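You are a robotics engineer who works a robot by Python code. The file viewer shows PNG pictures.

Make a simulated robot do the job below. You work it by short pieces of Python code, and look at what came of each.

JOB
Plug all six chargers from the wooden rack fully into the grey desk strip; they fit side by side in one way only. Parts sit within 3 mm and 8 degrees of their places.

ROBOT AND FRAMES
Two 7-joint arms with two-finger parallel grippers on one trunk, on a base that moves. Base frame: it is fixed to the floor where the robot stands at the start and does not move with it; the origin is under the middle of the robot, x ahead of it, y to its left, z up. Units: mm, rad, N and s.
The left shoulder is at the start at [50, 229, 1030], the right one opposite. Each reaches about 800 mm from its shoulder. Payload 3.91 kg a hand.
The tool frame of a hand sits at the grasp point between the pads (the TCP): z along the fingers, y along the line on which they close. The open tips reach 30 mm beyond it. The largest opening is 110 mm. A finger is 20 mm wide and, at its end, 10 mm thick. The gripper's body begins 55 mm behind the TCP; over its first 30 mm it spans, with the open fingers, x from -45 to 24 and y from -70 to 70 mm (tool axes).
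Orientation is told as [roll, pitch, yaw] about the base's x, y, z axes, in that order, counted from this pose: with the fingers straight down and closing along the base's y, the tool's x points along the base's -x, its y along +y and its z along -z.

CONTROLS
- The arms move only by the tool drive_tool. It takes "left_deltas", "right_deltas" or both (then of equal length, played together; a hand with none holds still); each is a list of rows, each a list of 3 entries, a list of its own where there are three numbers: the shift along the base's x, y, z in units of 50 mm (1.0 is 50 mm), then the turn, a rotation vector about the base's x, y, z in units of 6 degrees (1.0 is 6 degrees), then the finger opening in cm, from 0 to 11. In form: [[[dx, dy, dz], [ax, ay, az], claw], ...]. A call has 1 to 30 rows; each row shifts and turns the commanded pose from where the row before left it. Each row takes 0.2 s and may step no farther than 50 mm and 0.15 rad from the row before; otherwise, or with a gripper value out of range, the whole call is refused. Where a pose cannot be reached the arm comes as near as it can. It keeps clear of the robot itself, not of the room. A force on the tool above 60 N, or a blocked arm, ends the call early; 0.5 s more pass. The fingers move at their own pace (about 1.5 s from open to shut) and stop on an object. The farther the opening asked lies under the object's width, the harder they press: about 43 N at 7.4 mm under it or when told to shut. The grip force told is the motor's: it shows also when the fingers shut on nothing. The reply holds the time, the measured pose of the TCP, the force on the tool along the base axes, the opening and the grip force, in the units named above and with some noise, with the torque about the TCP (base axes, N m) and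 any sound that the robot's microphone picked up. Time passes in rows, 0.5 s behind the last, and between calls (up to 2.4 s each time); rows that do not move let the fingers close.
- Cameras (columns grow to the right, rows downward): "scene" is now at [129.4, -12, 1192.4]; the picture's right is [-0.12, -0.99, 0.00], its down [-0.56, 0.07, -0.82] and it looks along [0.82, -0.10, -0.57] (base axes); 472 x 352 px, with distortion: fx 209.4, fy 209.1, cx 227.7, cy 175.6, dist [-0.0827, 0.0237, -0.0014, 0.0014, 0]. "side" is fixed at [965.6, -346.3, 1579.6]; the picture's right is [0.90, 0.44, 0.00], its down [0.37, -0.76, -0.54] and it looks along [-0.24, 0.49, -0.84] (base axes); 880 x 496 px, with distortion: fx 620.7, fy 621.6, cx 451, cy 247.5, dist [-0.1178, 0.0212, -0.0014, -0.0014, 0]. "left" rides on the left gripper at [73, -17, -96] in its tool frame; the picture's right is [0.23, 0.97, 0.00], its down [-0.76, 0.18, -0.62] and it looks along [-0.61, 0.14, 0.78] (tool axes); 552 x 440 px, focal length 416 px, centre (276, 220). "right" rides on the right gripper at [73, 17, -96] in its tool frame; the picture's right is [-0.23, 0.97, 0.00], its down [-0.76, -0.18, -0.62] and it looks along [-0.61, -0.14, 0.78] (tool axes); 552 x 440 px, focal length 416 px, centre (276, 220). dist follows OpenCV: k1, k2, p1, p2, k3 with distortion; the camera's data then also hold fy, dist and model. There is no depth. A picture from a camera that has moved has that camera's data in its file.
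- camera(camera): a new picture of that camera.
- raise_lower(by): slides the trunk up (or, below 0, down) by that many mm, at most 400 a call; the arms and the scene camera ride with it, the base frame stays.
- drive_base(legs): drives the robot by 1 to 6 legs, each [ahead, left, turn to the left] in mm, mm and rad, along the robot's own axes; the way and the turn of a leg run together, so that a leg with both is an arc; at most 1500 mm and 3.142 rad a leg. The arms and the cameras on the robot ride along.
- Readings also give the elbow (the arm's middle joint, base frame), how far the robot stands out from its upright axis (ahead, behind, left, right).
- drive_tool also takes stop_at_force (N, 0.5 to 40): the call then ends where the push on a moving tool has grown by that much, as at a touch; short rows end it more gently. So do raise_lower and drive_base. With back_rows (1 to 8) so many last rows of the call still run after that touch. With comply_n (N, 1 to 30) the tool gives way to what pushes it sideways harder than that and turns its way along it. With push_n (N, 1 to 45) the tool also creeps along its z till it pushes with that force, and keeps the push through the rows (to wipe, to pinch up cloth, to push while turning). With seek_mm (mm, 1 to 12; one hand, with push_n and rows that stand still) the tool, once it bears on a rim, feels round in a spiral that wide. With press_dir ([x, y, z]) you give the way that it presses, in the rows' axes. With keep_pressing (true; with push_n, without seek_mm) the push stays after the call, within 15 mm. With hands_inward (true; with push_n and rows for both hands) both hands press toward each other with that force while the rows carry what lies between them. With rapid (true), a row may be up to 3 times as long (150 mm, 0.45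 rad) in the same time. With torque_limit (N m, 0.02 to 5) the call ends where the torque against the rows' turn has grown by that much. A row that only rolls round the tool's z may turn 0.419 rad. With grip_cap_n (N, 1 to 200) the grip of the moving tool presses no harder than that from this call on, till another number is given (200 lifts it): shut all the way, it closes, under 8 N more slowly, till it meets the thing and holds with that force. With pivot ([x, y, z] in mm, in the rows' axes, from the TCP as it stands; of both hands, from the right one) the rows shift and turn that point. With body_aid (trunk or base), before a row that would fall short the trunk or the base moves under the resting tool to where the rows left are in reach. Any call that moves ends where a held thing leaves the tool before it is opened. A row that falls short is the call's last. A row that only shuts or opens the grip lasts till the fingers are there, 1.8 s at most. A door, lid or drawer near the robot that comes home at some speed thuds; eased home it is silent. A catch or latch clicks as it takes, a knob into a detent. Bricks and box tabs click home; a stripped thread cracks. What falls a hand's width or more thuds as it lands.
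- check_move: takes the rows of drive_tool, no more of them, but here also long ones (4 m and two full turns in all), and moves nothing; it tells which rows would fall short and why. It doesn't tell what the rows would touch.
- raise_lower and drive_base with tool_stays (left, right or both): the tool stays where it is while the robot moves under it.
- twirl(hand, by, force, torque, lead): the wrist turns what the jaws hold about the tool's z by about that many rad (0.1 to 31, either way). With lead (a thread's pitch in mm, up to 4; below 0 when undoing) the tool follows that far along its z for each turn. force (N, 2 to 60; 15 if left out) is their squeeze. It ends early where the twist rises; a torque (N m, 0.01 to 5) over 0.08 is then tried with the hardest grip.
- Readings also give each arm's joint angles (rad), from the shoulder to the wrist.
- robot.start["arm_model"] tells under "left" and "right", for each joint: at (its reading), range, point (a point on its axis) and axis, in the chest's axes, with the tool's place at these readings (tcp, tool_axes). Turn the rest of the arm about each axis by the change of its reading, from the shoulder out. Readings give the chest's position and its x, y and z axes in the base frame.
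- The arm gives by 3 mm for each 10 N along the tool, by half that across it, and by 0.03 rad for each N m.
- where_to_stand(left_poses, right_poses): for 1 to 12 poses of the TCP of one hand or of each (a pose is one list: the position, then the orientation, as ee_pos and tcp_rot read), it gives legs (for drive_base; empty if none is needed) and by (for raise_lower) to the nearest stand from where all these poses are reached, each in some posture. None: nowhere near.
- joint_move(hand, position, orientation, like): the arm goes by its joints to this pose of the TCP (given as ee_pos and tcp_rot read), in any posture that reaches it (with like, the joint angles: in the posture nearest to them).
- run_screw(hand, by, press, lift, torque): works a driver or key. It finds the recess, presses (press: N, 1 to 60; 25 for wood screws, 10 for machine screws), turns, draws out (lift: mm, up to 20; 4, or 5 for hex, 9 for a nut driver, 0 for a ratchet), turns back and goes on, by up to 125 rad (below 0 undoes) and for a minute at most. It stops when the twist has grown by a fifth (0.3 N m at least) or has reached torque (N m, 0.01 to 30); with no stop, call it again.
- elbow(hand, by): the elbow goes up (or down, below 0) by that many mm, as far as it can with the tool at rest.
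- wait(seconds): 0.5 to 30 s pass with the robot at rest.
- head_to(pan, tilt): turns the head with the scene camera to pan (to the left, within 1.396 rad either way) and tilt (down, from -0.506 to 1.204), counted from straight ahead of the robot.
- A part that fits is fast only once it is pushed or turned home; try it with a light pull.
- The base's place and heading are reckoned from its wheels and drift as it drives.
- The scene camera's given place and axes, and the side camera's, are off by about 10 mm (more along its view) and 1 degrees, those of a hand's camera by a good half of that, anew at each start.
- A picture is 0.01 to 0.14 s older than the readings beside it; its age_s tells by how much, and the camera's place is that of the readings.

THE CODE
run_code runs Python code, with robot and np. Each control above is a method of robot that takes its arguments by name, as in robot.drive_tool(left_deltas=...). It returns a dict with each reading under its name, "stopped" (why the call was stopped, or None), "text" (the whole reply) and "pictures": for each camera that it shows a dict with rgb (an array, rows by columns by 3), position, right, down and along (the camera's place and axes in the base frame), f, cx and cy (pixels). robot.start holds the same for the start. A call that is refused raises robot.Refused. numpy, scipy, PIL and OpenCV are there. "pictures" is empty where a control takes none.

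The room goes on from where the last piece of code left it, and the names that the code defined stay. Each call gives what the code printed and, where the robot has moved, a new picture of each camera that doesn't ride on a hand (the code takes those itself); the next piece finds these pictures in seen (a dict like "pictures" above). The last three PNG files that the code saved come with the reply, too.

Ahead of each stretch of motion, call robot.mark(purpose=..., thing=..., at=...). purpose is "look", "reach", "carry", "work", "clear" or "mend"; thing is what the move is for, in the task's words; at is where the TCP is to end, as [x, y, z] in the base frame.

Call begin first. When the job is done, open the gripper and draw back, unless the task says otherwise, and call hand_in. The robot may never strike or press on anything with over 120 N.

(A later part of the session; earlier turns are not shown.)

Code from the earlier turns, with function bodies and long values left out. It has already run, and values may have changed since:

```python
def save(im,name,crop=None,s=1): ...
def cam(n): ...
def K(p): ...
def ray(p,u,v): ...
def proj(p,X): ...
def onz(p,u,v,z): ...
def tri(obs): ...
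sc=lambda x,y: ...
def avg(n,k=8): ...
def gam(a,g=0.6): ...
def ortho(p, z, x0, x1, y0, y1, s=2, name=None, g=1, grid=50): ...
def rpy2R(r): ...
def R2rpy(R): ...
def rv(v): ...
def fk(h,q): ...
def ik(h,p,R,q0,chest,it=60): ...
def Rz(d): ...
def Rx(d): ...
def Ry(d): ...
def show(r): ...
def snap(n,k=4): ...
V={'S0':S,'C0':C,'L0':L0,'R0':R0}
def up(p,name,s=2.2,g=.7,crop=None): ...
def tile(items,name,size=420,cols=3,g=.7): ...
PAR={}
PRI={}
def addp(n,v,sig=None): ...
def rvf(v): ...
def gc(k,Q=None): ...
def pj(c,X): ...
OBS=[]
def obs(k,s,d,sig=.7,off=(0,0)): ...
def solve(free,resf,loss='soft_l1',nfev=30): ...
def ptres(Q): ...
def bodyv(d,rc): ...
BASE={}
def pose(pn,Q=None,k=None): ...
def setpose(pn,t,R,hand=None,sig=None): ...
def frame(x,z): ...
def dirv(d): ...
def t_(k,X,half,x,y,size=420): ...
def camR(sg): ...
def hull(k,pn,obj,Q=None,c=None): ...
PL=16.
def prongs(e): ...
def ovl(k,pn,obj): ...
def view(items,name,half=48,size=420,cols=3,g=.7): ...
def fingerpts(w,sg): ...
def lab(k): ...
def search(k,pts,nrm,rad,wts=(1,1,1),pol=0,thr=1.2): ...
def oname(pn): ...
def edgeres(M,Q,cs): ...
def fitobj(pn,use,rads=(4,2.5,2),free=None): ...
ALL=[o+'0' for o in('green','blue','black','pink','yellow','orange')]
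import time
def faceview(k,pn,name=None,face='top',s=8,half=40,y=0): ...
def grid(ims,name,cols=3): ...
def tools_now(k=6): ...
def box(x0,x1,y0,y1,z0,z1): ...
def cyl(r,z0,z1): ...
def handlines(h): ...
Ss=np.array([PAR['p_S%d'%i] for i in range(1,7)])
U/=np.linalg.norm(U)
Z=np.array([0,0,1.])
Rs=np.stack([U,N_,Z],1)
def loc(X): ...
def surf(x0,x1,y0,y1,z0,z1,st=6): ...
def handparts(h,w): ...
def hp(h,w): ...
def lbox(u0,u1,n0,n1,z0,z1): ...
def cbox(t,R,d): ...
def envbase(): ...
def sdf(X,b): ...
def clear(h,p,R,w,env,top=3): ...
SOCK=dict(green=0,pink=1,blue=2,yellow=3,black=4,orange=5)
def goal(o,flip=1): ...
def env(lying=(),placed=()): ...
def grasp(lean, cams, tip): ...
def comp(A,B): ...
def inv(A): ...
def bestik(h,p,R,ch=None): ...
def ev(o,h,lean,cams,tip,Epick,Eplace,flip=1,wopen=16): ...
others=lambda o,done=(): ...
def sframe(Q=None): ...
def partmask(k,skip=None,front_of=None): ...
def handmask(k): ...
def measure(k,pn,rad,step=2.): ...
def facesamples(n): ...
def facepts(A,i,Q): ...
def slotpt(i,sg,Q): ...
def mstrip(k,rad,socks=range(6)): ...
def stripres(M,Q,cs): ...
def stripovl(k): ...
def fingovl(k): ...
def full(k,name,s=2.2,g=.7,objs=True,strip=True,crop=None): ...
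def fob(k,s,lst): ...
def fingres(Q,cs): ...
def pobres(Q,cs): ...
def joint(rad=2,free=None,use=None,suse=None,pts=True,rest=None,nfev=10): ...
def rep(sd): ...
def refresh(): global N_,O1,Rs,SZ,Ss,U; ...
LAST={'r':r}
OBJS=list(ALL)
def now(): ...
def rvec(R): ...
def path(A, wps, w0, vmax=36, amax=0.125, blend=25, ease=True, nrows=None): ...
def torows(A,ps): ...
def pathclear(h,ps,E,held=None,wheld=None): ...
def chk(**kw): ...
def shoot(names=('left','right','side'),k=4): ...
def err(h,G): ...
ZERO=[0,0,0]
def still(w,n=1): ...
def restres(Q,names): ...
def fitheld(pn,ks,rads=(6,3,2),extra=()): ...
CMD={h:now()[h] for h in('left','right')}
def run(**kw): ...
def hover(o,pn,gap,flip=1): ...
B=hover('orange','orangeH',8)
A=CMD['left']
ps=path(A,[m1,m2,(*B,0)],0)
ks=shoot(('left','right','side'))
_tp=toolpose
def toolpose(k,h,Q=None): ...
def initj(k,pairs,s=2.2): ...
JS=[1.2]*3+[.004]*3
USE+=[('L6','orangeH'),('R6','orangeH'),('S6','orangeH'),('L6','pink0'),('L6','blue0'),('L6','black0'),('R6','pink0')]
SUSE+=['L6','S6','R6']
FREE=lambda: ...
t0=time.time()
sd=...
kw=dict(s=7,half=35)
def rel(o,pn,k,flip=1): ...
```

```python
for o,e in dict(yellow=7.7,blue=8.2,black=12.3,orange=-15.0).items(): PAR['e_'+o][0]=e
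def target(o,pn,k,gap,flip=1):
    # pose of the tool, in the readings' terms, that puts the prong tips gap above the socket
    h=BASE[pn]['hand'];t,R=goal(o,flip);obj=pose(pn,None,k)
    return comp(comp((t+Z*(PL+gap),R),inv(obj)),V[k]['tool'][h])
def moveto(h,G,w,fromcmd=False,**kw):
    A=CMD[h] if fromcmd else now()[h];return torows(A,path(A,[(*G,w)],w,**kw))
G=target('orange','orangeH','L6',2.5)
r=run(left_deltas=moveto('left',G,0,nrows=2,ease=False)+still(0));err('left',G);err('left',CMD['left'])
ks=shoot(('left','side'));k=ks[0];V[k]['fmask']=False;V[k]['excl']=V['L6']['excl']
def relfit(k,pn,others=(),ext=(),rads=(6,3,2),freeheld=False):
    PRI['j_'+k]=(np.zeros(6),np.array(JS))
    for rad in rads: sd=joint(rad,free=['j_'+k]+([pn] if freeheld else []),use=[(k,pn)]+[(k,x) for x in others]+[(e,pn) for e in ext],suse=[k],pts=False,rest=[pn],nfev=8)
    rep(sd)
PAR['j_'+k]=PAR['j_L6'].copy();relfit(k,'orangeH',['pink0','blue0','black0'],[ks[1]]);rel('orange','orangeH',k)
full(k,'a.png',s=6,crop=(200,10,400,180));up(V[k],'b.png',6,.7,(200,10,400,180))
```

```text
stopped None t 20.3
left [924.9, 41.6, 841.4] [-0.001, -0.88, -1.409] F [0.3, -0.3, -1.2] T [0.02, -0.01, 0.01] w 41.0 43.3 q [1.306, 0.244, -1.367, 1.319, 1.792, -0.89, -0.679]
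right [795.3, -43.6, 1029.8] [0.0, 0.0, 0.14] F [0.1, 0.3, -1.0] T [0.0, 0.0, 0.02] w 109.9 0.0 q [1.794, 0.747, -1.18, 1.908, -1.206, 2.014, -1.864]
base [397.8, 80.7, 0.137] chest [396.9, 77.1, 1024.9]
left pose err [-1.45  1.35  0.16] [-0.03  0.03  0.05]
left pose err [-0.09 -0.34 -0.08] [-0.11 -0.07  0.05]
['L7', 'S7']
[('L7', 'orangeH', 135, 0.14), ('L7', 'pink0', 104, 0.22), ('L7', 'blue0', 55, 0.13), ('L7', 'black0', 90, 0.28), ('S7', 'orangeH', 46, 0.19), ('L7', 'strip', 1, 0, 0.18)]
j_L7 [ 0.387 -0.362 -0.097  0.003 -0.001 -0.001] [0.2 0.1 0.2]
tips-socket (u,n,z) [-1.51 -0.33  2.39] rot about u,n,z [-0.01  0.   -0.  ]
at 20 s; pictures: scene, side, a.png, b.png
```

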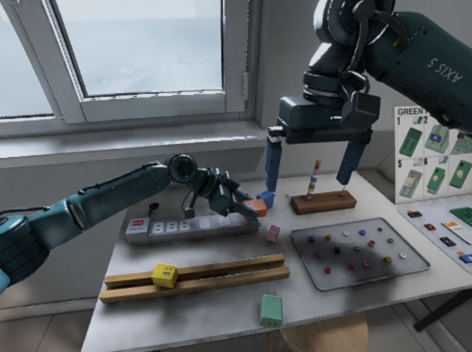

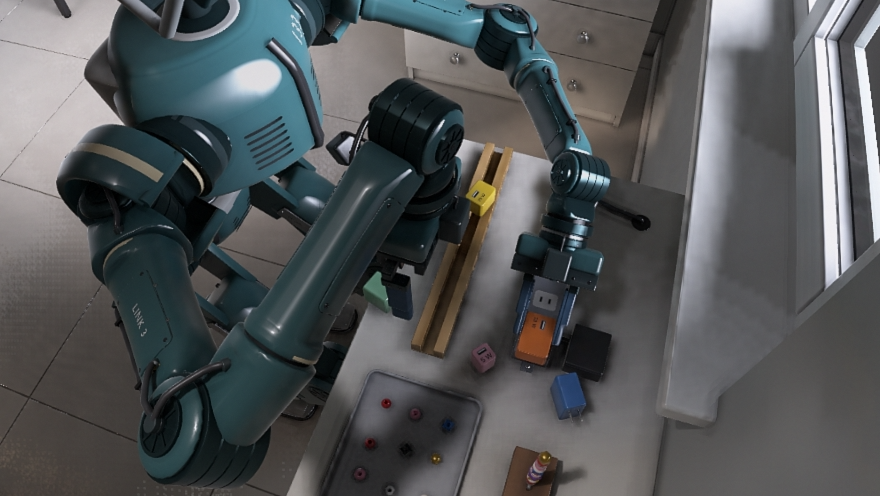

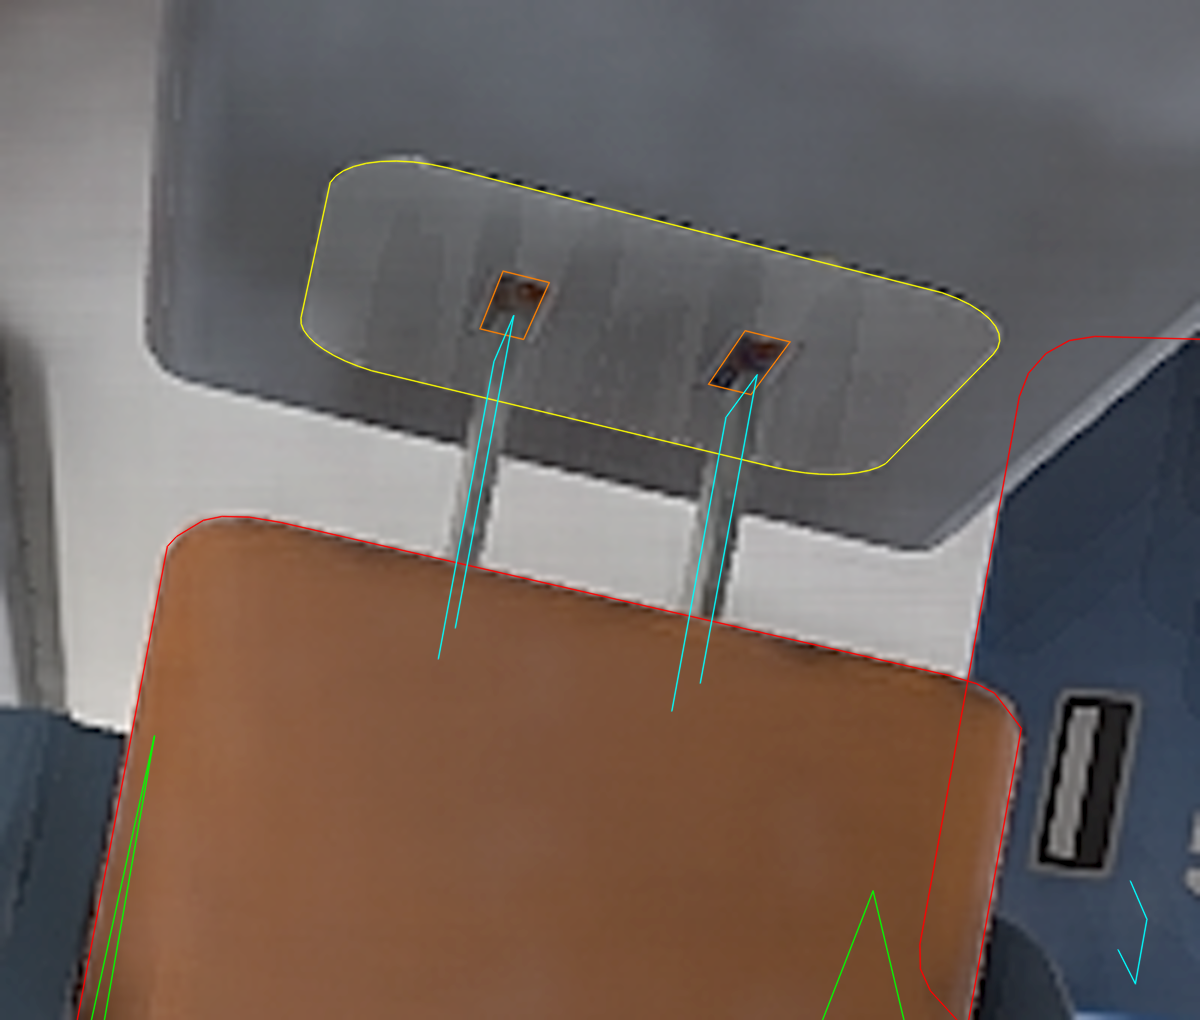

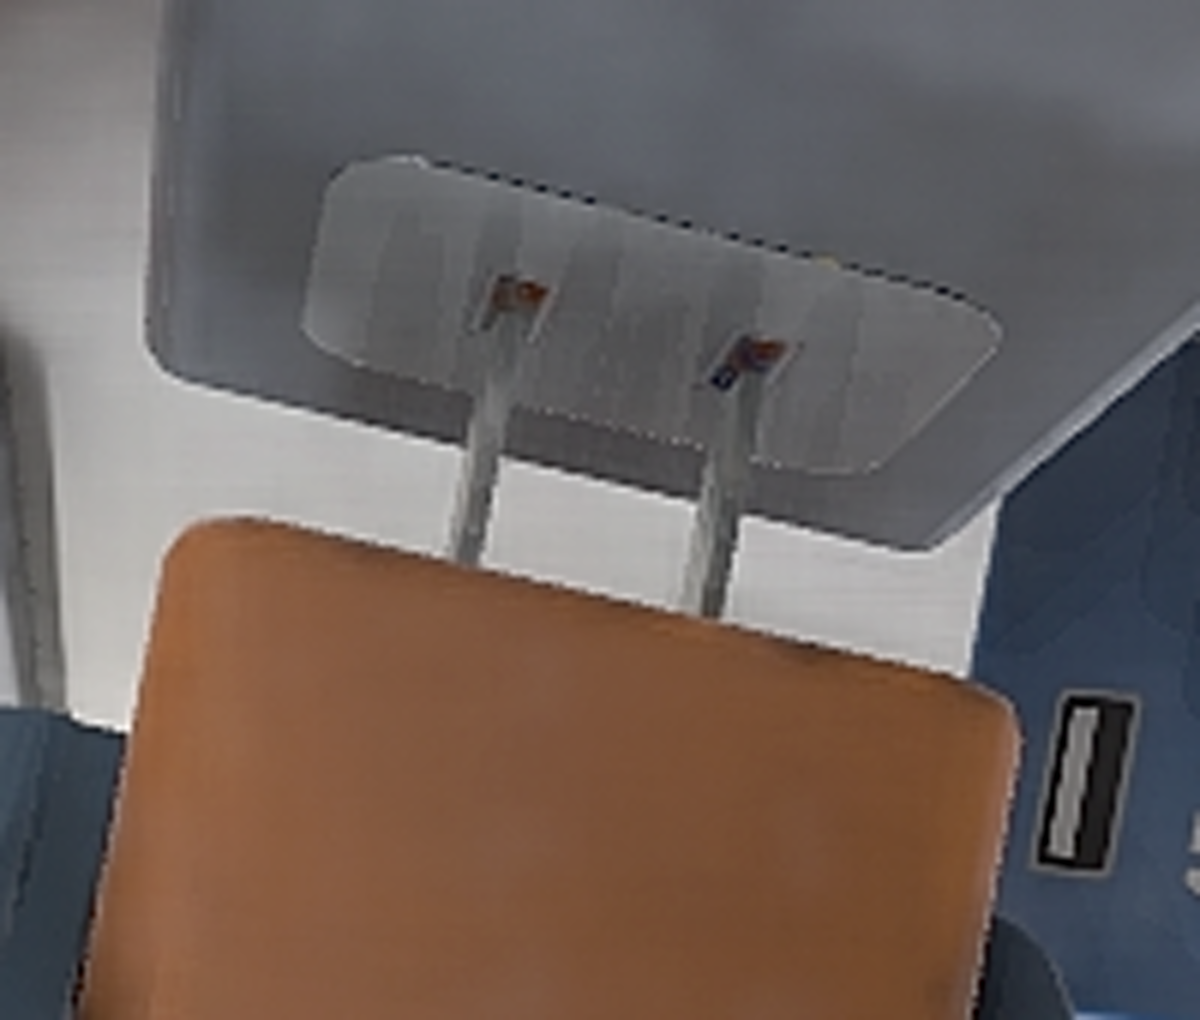

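```python
G=target('orange','orangeH',k,1.5)
robot.mark(purpose='work',thing='orange charger',at=(G[0]-Z*17.5).round().tolist())
def down(mm,n,w=0): return [[[0,0,-mm/n/50],ZERO,w/10]]*n
r=run(left_deltas=moveto('left',G,0,True,nrows=1,ease=False)+down(4,2)+down(14,4),stop_at_force=14)
print('sunk below touch',G[0][2]-1.5-now()['left'][0][2]);print(r['text'][:300])
ks=shoot(('left','side','right'));k=ks[0];V[k]['fmask']=False;V[k]['excl']=V['L6']['excl'];PAR['j_'+k]=PAR['j_L7'].copy()
full(k,'a.png',s=6,crop=(200,10,400,210))
```

```text
stopped None t 22.0
left [925.3, 40.2, 828.5] [0.005, -0.887, -1.414] F [-1.9, 2.0, 11.1] T [-0.03, 0.01, 0.02] w 41.0 42.9 q [1.278, 0.237, -1.365, 1.302, 1.784, -0.876, -0.703]
right [795.2, -42.5, 1030.3] [0.0, -0.002, 0.14] F [1.1, 0.0, 0.2] T [0.04, -0.02, 0.02] w 109.9 0.0 q [1.792, 0.747, -1.18, 1.908, -1.208, 2.012, -1.864]
base [397.8, 80.7, 0.137] chest [396.7, 78.7, 1024.4]
sunk below touch 9.709134090705334
clock: 22.0
left_ee_pos: [925.3, 40.2, 828.5]
left_tcp_rot: [0.005, -0.887, -1.414]
left_wrist_force: [-1.9, 2.0, 11.1]
left_torque: [-0.03, 0.01, 0.02]
left_grip_width: 41.0
left_grasp_force: 42.9
left_joint angles: [1.278, 0.237, -1.365, 1.302, 1.784, -0.876, -0.703]
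left_elbow: [699.4, 405.5, 938
['L8', 'S8', 'R8']
at 22 s; pictures: scene, side, a.png
```

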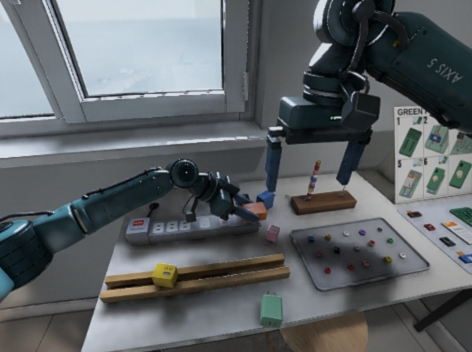

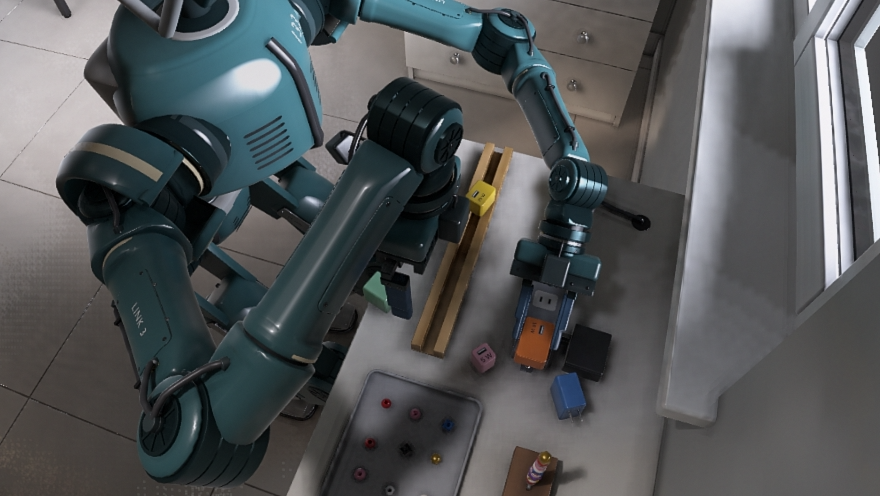

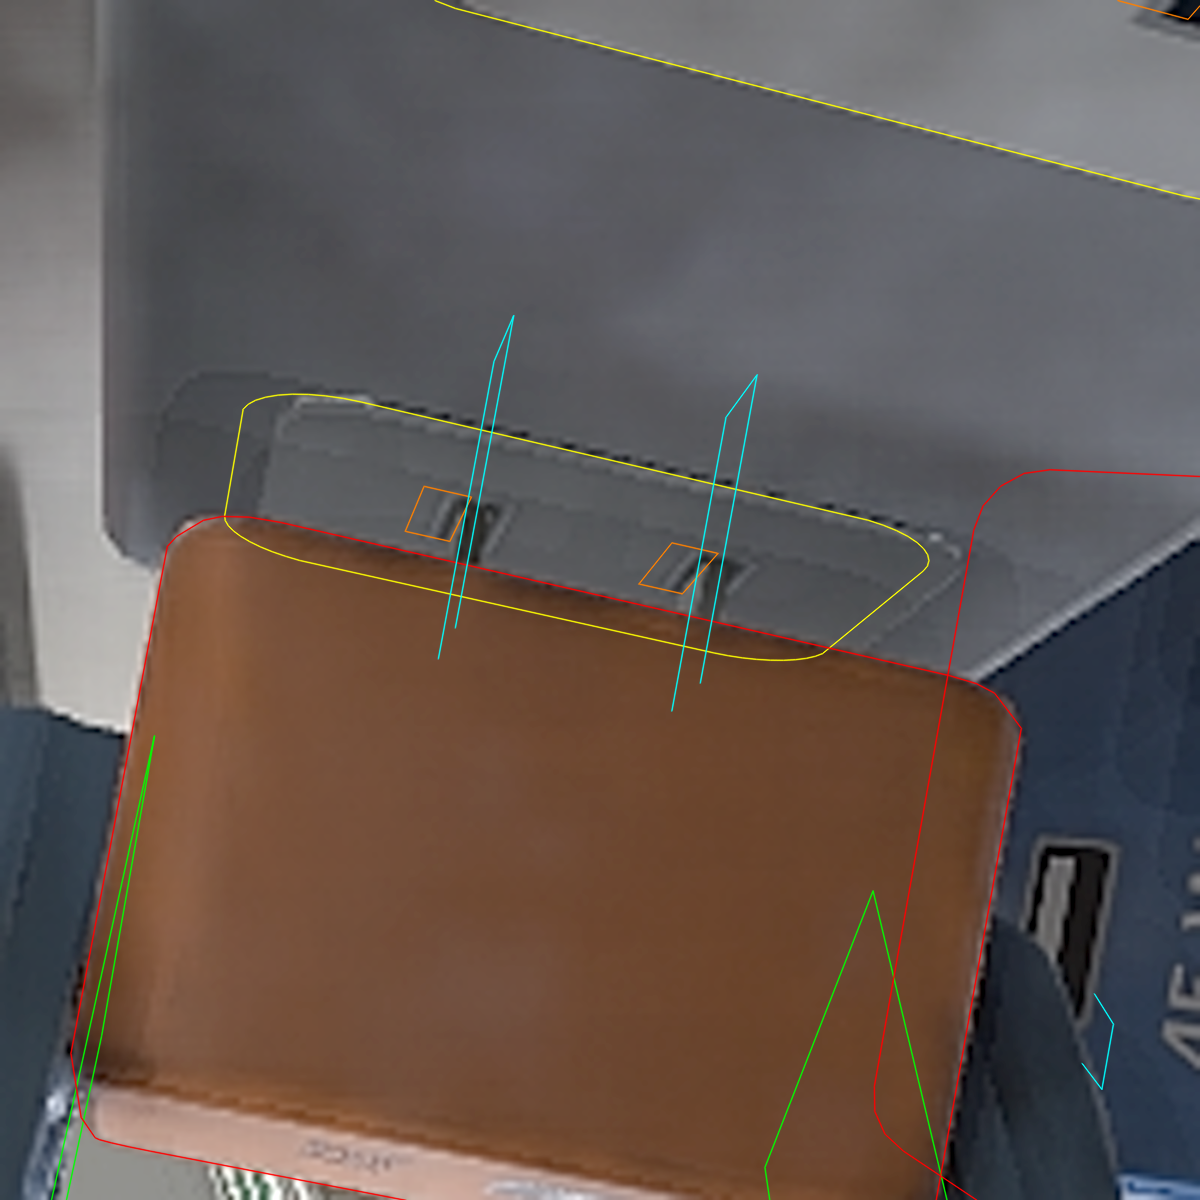

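```python
r=run(left_deltas=still(0,6),push_n=26,press_dir=[0,0,-1]);print(r['text'][-400:])
print('sunk below touch',G[0][2]-1.5-now()['left'][0][2])
ks=shoot(('left','side','right'));k=ks[0];V[k]['fmask']=False;V[k]['excl']=V['L6']['excl'];PAR['j_'+k]=PAR['j_L7'].copy()
full(k,'a.png',g=.6);up(V[ks[2]],'b.png',6,.7,(290,80,470,230))
```

```text
stopped None t 23.4
left [925.8, 40.0, 826.7] [0.01, -0.895, -1.417] F [-3.2, 5.1, 24.9] T [0.03, 0.14, -0.03] w 41.0 42.9 q [1.265, 0.237, -1.36, 1.3, 1.784, -0.869, -0.716]
right [793.8, -42.0, 1030.6] [-0.001, -0.002, 0.14] F [0.1, -0.3, -0.7] T [0.01, 0.02, 0.01] w 109.9 0.1 q [1.792, 0.747, -1.18, 1.908, -1.208, 2.012, -1.864]
base [397.8, 80.7, 0.137] chest [395.4, 78.1, 1024.0]
ht_elbow: [736.4, -304.5, 1084.8]
left joints allow a turn about the tool's z of: [2.269, -4.189]
trunk travel left (down, up): [-245.0, 258.0]
robot x, y, heading: [397.8, 80.7, 0.137]
stands out: [573.0, 295.0, 351.0, 493.0]
chest position: [395.4, 78.1, 1024.0]
chest axes: [[0.9904, 0.1385, 0.0024], [-0.1385, 0.9904, -0.0009], [-0.0025, 0.0006, 1.0]]
head pan, tilt: [-0.12, 0.6]
stops so far: 1
sunk below touch 13.081712265372175
['L9', 'S9', 'R9']
at 23 s; pictures: scene, side, a.png, b.png
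```

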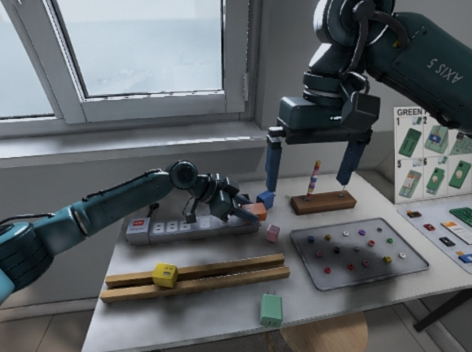

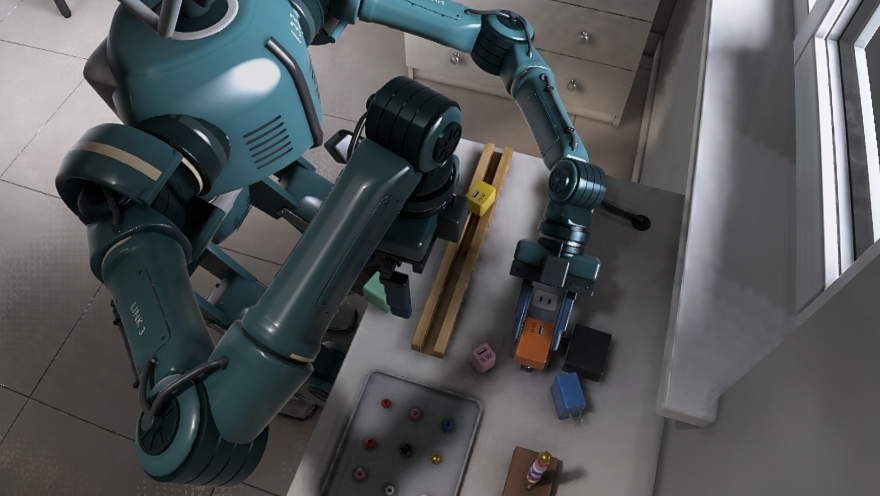

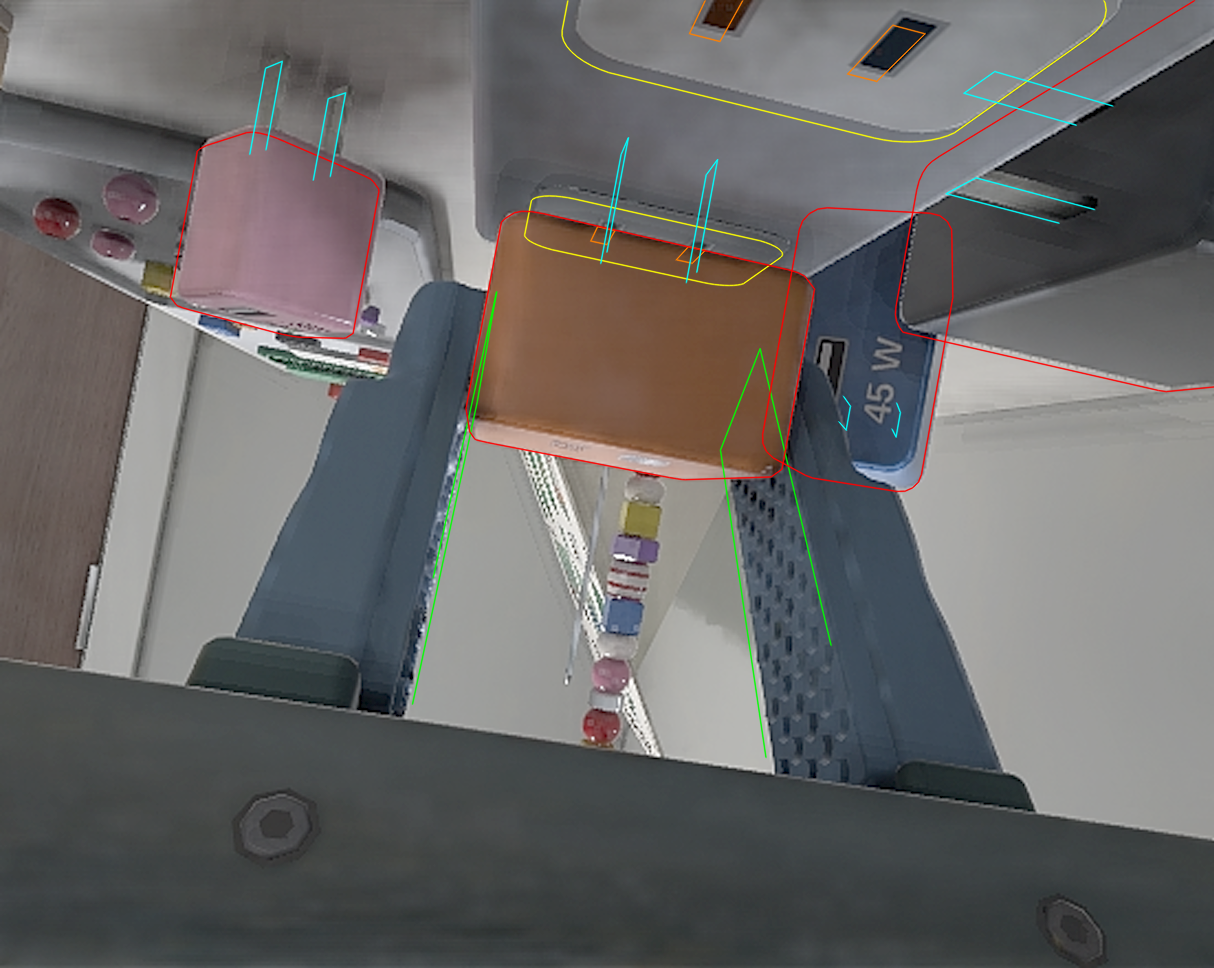

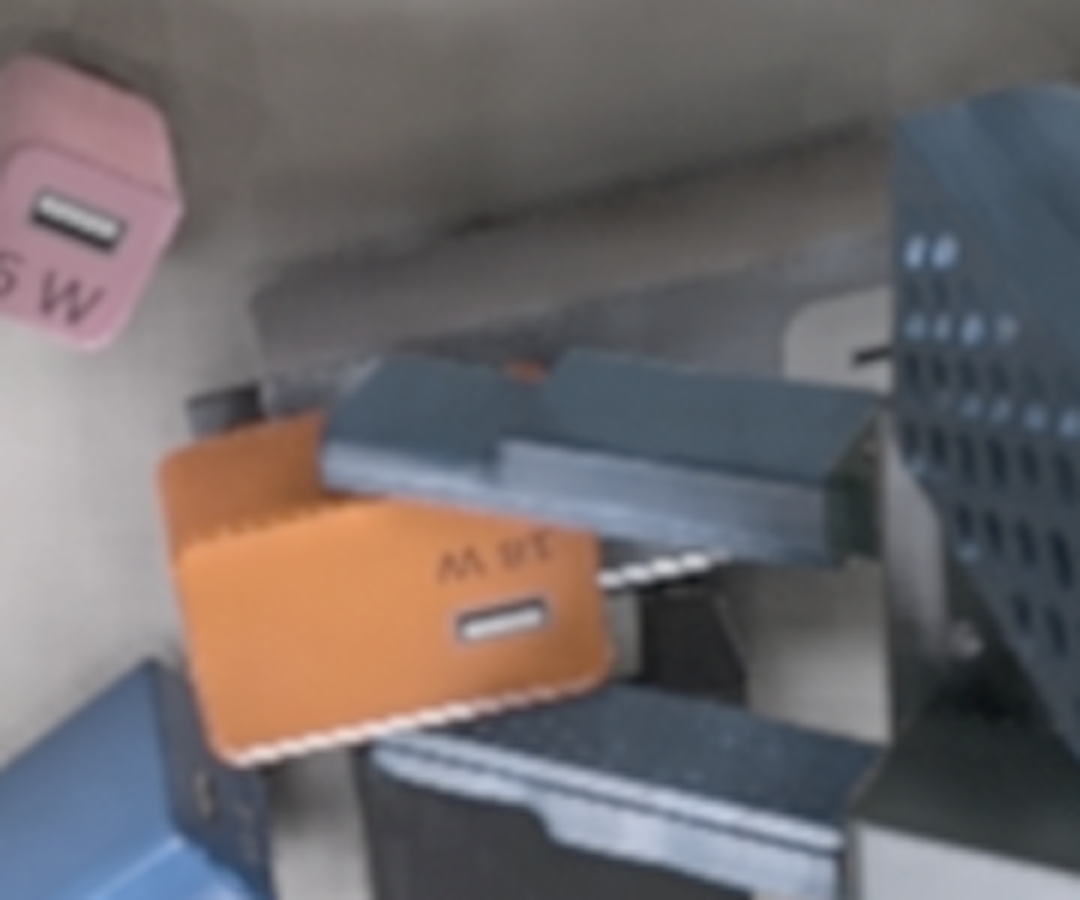

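```python
relfit(k,'orangeH',['pink0','blue0','black0'],[ks[1]],rads=(7,4,2));rel('orange','orangeH',k)
PAR['j_L8']=PAR['j_L9'].copy();relfit('L8','orangeH',['pink0','blue0','black0'],['S8'],rads=(7,4,2));rel('orange','orangeH','L8')
full(k,'a.png',s=6,crop=(200,10,400,210),g=.5)
print(clear('left',*toolpose(k,'left'),44,env(others('orange')),6))
```

```text
[('L9', 'orangeH', 136, 0.18), ('L9', 'pink0', 103, 0.28), ('L9', 'blue0', 27, 0.12), ('L9', 'black0', 66, 0.16), ('S9', 'orangeH', 46, 0.19), ('L9', 'strip', 2, 0, 0.17)]
j_L9 [-0.645 -0.52   1.144  0.003  0.     0.001] [0.1 0.1 0.1]
tips-socket (u,n,z) [  0.21  -0.02 -11.85] rot about u,n,z [ 0.38 -0.9   0.1 ]
[('L8', 'orangeH', 135, 0.19), ('L8', 'pink0', 104, 0.2), ('L8', 'blue0', 32, 0.14), ('L8', 'black0', 66, 0.18), ('S8', 'orangeH', 45, 0.14), ('L8', 'strip', 2, 0, 0.17)]
j_L8 [-1.27  -0.527 -0.004  0.003  0.001 -0.001] [0.1 0.1 0.1]
tips-socket (u,n,z) [ 0.21 -0.02 -9.64] rot about u,n,z [ 0.18 -0.37  0.05]
[(9.8, 'finger', 'strip'), (18.6, 'finger', 'black'), (19.8, 'cam', 'strip'), (28.2, 'finger', 'pink'), (30.2, 'finger', 'blue'), (39.8, 'finger', 'desk')]
at 23 s; pictures: a.png
```

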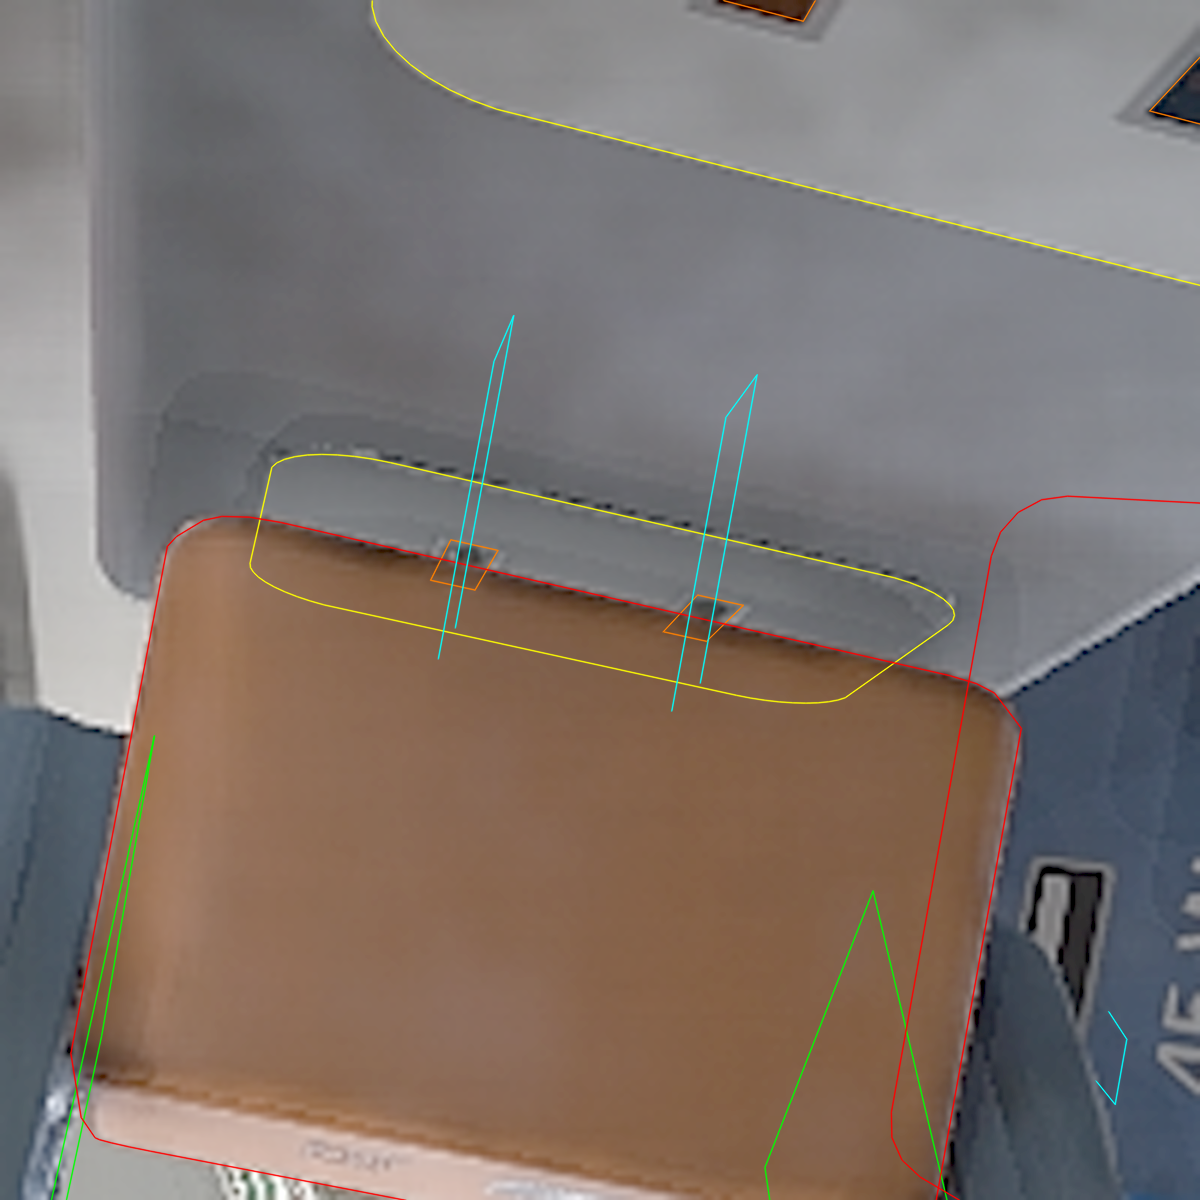

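```python
T=now();piv=(Ss[5]-Z*4-T['left'][0]).tolist()
rot=(Rs@np.array([-.45,1.1,0])/6).tolist()
r=run(left_deltas=[[(np.array([-1.,1.5,0])/50).tolist(),rot,0]]+still(0,7),push_n=38,press_dir=[0,0,-1],pivot=piv)
print('sunk below touch',G[0][2]-1.5-now()['left'][0][2])
ks=shoot(('left','side','right'));k=ks[0];V[k]['fmask']=False;V[k]['excl']=V['L6']['excl'];PAR['j_'+k]=PAR['j_L9'].copy()
relfit(k,'orangeH',['pink0','blue0','black0'],[ks[1]],rads=(7,4,2));rel('orange','orangeH',k)
full(k,'a.png',g=.6);up(V[k],'b.png',6,.5,(200,10,400,210))
```

```text
stopped None t 25.2
left [925.0, 39.7, 821.7] [0.006, -0.897, -1.411] F [-2.3, 2.1, 38.0] T [-0.14, 0.05, -0.1] w 41.0 42.6 q [1.255, 0.232, -1.358, 1.29, 1.782, -0.869, -0.724]
right [793.3, -42.6, 1030.2] [-0.002, -0.005, 0.14] F [-0.3, -0.5, 1.2] T [0.0, -0.03, -0.02] w 109.9 0.0 q [1.792, 0.747, -1.18, 1.908, -1.208, 2.012, -1.864]
base [397.8, 80.7, 0.137] chest [395.5, 79.4, 1025.0]
  >> heard: snap
sunk below touch 17.81146732838829
['L10', 'S10', 'R10']
[('L10', 'orangeH', 134, 0.7), ('L10', 'pink0', 102, 0.19), ('L10', 'blue0', 23, 0.11), ('L10', 'black0', 95, 0.33), ('S10', 'orangeH', 45, 0.19), ('L10', 'strip', 1, 1, 0.16)]
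j_L10 [ 0.447 -0.505  1.297  0.002 -0.001 -0.001] [0.1 0.1 0.1]
tips-socket (u,n,z) [  0.56   0.   -16.15] rot about u,n,z [ 0.18 -0.95  0.14]
at 25 s; pictures: scene, side, a.png, b.png
```

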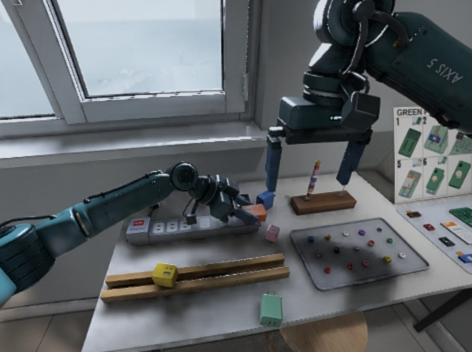

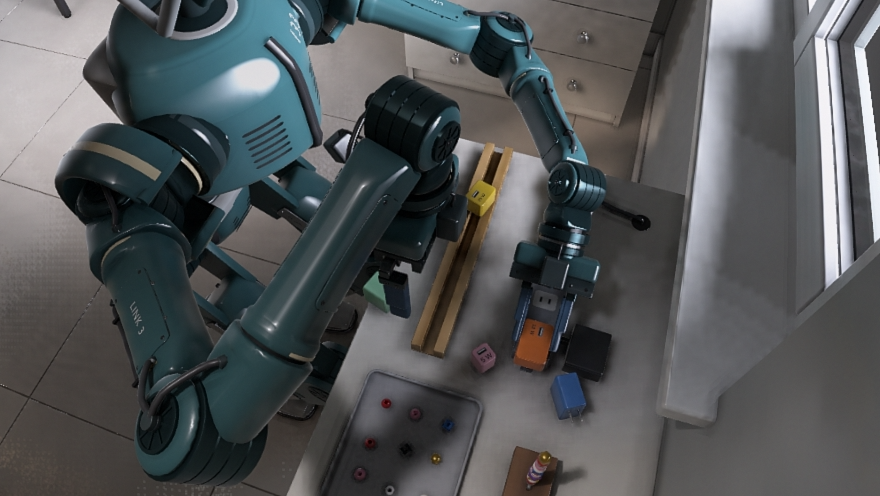

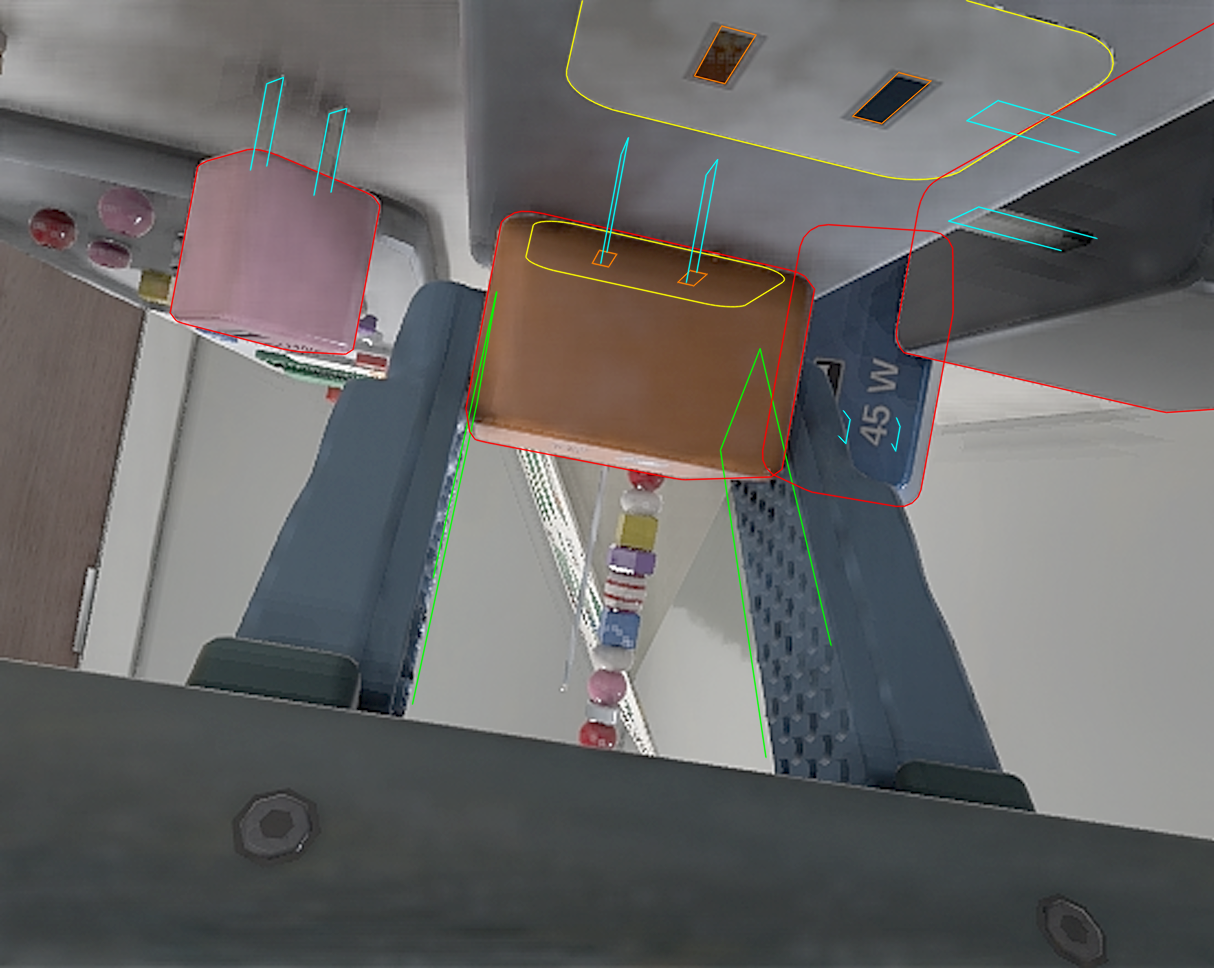

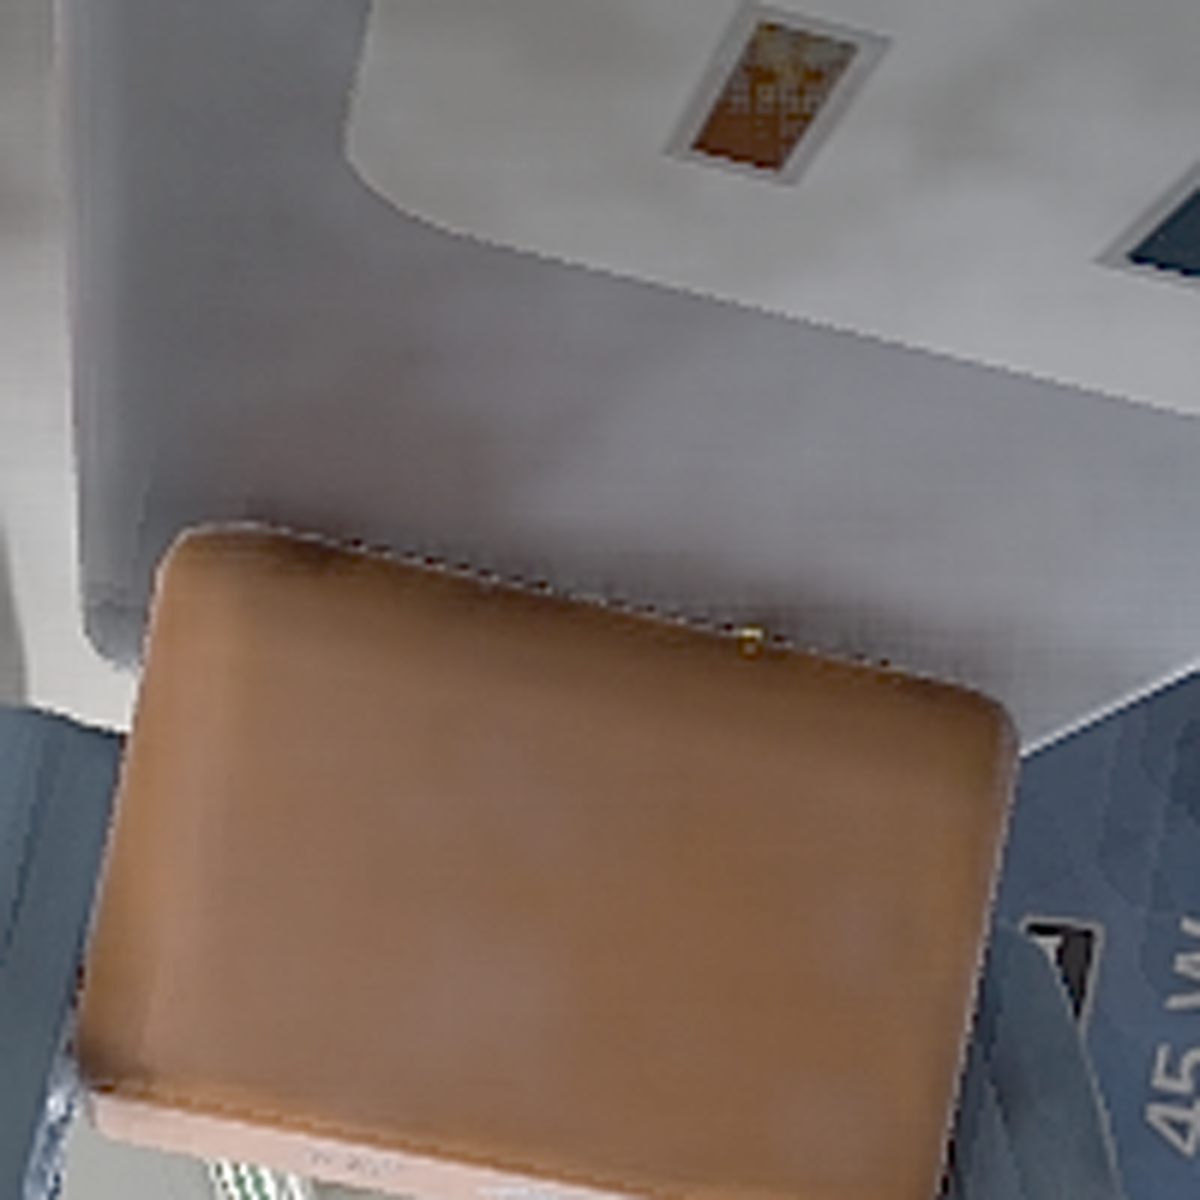

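```python
r=robot.wait(seconds=0.5);show(r);LAST['r']=r;print(now()['left'][0]-CMD['left'][0])
def placed(o,flip=1):
    OBJS.remove(o+'H');setpose(o+'1',*goal(o,flip));OBJS.append(o+'1')
placed('orange')
for lean,tip in((50,(2,20)),(55,(2,20)),(55,(6,22)),(58,(6,22)),(50,(6,24))): ev('blue','left',lean,-1,tip,env(others('blue',['orange']),['orange']),env(others('blue',['orange']),['orange']))
```

```text
stopped None t 25.7
left [925.0, 39.7, 821.6] [0.006, -0.897, -1.411] F [-3.0, 2.2, 38.1] T [-0.15, 0.04, -0.07] w 41.0 42.4 q [1.255, 0.234, -1.356, 1.29, 1.782, -0.869, -0.724]
right [793.3, -42.7, 1030.3] [-0.002, -0.005, 0.14] F [-0.4, 0.0, -0.3] T [-0.03, -0.01, 0.01] w 109.9 0.1 q [1.792, 0.747, -1.18, 1.908, -1.208, 2.012, -1.864]
base [397.8, 80.7, 0.137] chest [395.5, 79.4, 1025.0]
[0.002 0.    0.024]
blue left lean 50 cam -1 (2, 20)
    pick [987. -11. 812.] [(4.5, 'finger', 'orange*'), (12.0, 'finger', 'black'), (21.6, 'body', 'orange*')] ik 0.0 0.0 [ 1.23 -0.09 -1.24  1.03  1.1  -0.98 -0.01] [710. 308. 933.]
    place [897. 212. 830.] [(12.3, 'finger', 'strip'), (23.2, 'body', 'block'), (40.2, 'body', 'strip')] ik 0.0 0.0 [ 0.98  0.59 -0.93  1.53  1.71 -1.21  2.27] [619. 504. 892.]
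blue left lean 55 cam -1 (2, 20)
    pick [988. -12. 813.] [(8.0, 'finger', 'orange*'), (13.8, 'finger', 'black'), (22.5, 'finger', 'desk')] ik 0.0 0.0 [ 1.27 -0.15 -1.25  0.93  1.14 -1.06 -0.04] [714. 290. 947.]
    place [897. 214. 828.] [(11.8, 'finger', 'strip'), (14.9, 'body', 'block'), (31.9, 'body', 'strip')] ik 0.0 0.0 [ 1.05  0.66 -1.09  1.52  1.91 -1.05  2.16] [614. 520. 911.]
blue left lean 55 cam -1 (6, 22)
    pick [987. -11. 817.] [(8.7, 'finger', 'orange*'), (14.4, 'finger', 'black'), (26.5, 'finger', 'desk')] ik 0.0 0.0 [ 1.28 -0.14 -1.25  0.95  1.14 -1.07 -0.03] [714. 293. 948.]
    place [896. 218. 830.] [(13.8, 'finger', 'strip'), (16.9, 'body', 'block'), (34.1, 'body', 'strip')] ik 0.0 0.0 [ 1.05  0.67 -1.09  1.53  1.92 -1.06  2.16] [613. 523. 913.]
blue left lean 58 cam -1 (6, 22)
    pick [988. -12. 818.] [(10.6, 'finger', 'orange*'), (14.9, 'finger', 'black'), (26.9, 'finger', 'desk')] ik 0.0 0.0 [ 1.31 -0.18 -1.25  0.88  1.16 -1.12 -0.05] [715. 281. 957.]
    place [896. 219. 829.] [(11.9, 'body', 'block'), (13.5, 'finger', 'strip'), (29.1, 'body', 'strip')] ik 0.0 0.0 [ 1.03  0.68 -1.08  1.52  1.98 -1.03  2.1 ] [609. 524. 909.]
blue left lean 50 cam -1 (6, 24)
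    pick [984.  -7. 816.] [(4.2, 'finger', 'orange*'), (11.8, 'finger', 'black'), (25.6, 'body', 'orange*')] ik 0.0 0.0 [ 1.23 -0.08 -1.24  1.06  1.1  -1.    0.01] [710. 313. 934.]
    place [896. 216. 834.] [(16.3, 'finger', 'strip'), (27.2, 'body', 'block'), (44.2, 'body', 'strip')] ik 0.0 0.0 [ 0.99  0.6  -0.93  1.54  1.72 -1.21  2.27] [618. 506. 894.]
at 26 s; pictures: scene, side
```

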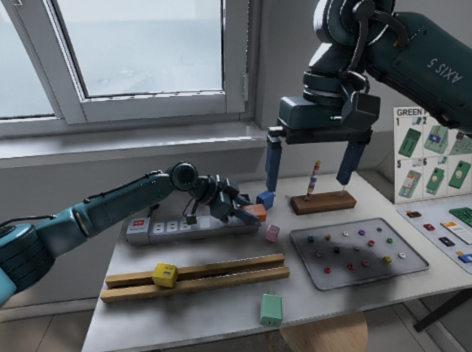

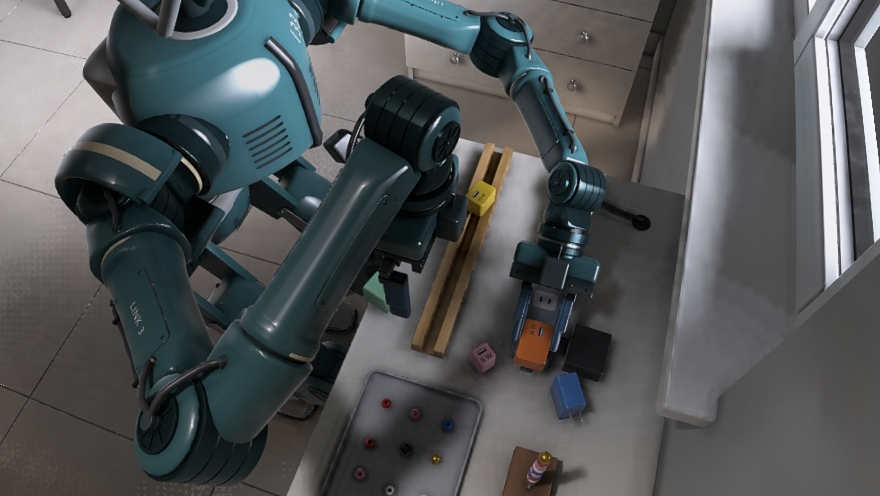

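```python
robot.mark(purpose='clear',thing='orange charger',at=(CMD['left'][0]+Z*60).round().tolist())
r=run(left_deltas=still(0,2),push_n=1.5,press_dir=[0,0,-1]);print(CMD['left'][0])
```

```text
stopped None t 26.4
left [925.0, 39.6, 821.7] [0.002, -0.889, -1.407] F [0.4, -0.8, 7.4] T [-0.54, -0.29, 0.02] w 41.1 43.0 q [1.258, 0.236, -1.354, 1.3, 1.772, -0.874, -0.709]
right [795.8, -42.6, 1030.3] [0.0, 0.0, 0.14] F [0.2, -0.1, -0.1] T [0.02, 0.0, -0.02] w 109.9 0.0 q [1.794, 0.745, -1.178, 1.906, -1.206, 2.016, -1.864]
base [397.9, 80.7, 0.136] chest [395.8, 78.5, 1024.8]
[926.42   39.902 823.199]
at 26 s; pictures: scene, side
```

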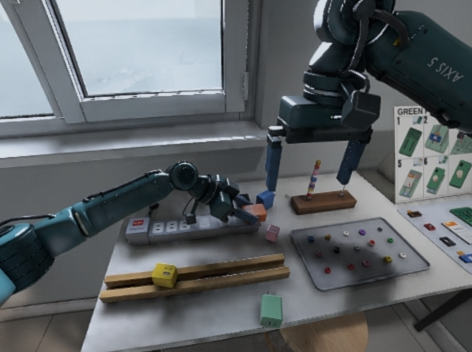

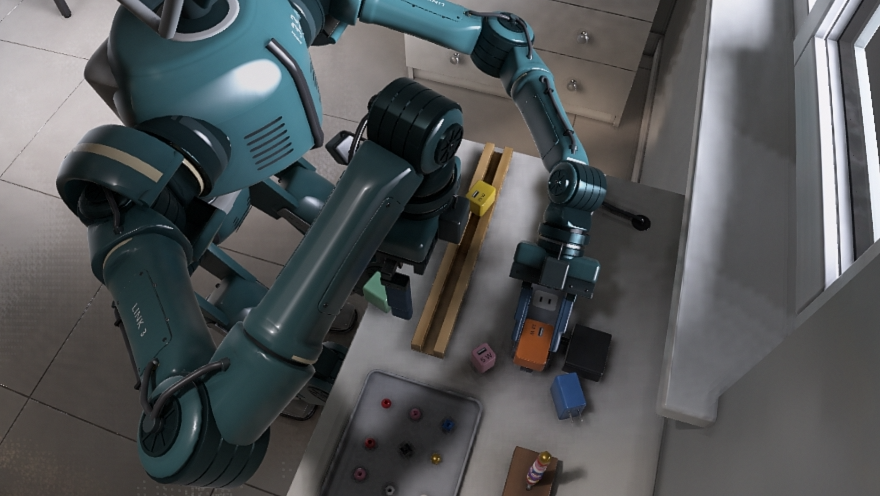

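```python
gB=grasp(56,-1,(-1,18));A=comp(pose('blue0'),gB);pre=(A[0]+Z*42-A[1][:,2]*10,A[1]);C0=CMD['left']
E=env(others('orange'),['orange'])
up1=(C0[0]+Z*42-U*8,C0[1],52)
rows=[[[0,0,2/50],ZERO,5.2]]+still(52);C1=(C0[0]+Z*2,C0[1])
ps=path(C1,[up1,(*pre,44)],52,vmax=28,blend=20);print(len(ps),pathclear('left',ps,E),clear('left',*A,48,env(others('blue',['orange']),['orange'])))
rows+=torows(C1,ps)+still(44);c_=chk(left_deltas=rows)
assert 'every row' in c_['text']
n1=5
r=run(left_deltas=rows[:2]) if False else None
robot.mark(purpose='reach',thing='blue charger',at=A[0].round().tolist())
r=run(left_deltas=rows);err('left',pre)
ks=shoot(('left','side','right'));full(ks[0],'a.png',g=.6);full(ks[2],'b.png',s=6,crop=(260,80,470,270))
```

```text
8 [(5.6, ('finger', 'orange*'), 0), (18.2, ('finger', 'strip'), 0), (19.5, ('finger', 'blue'), 6), (20.1, ('finger', 'black'), 0), (28.6, ('cam', 'strip'), 0), (43.9, ('body', 'sill'), 7)] [(8.4, 'finger', 'orange*'), (12.6, 'finger', 'black'), (19.6, 'finger', 'desk')]
check: every row is in reach
stopped None t 29.1
left [985.6, -7.9, 856.1] [-0.014, -0.561, -0.889] F [-0.3, 0.8, 0.0] T [0.0, 0.01, -0.02] w 44.6 0.0 q [1.545, -0.117, -1.552, 0.942, 1.531, -1.011, 0.03]
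right [796.3, -42.5, 1030.0] [0.0, 0.0, 0.14] F [-0.2, 1.0, 0.6] T [-0.01, 0.01, 0.02] w 109.9 0.1 q [1.796, 0.745, -1.178, 1.906, -1.204, 2.016, -1.864]
base [397.8, 80.7, 0.137] chest [396.2, 78.5, 1024.3]
left pose err [-0.85  1.55 -7.06] [1.03 1.51 0.41]
['L11', 'S11', 'R11']
at 29 s; pictures: scene, side, a.png, b.png
```

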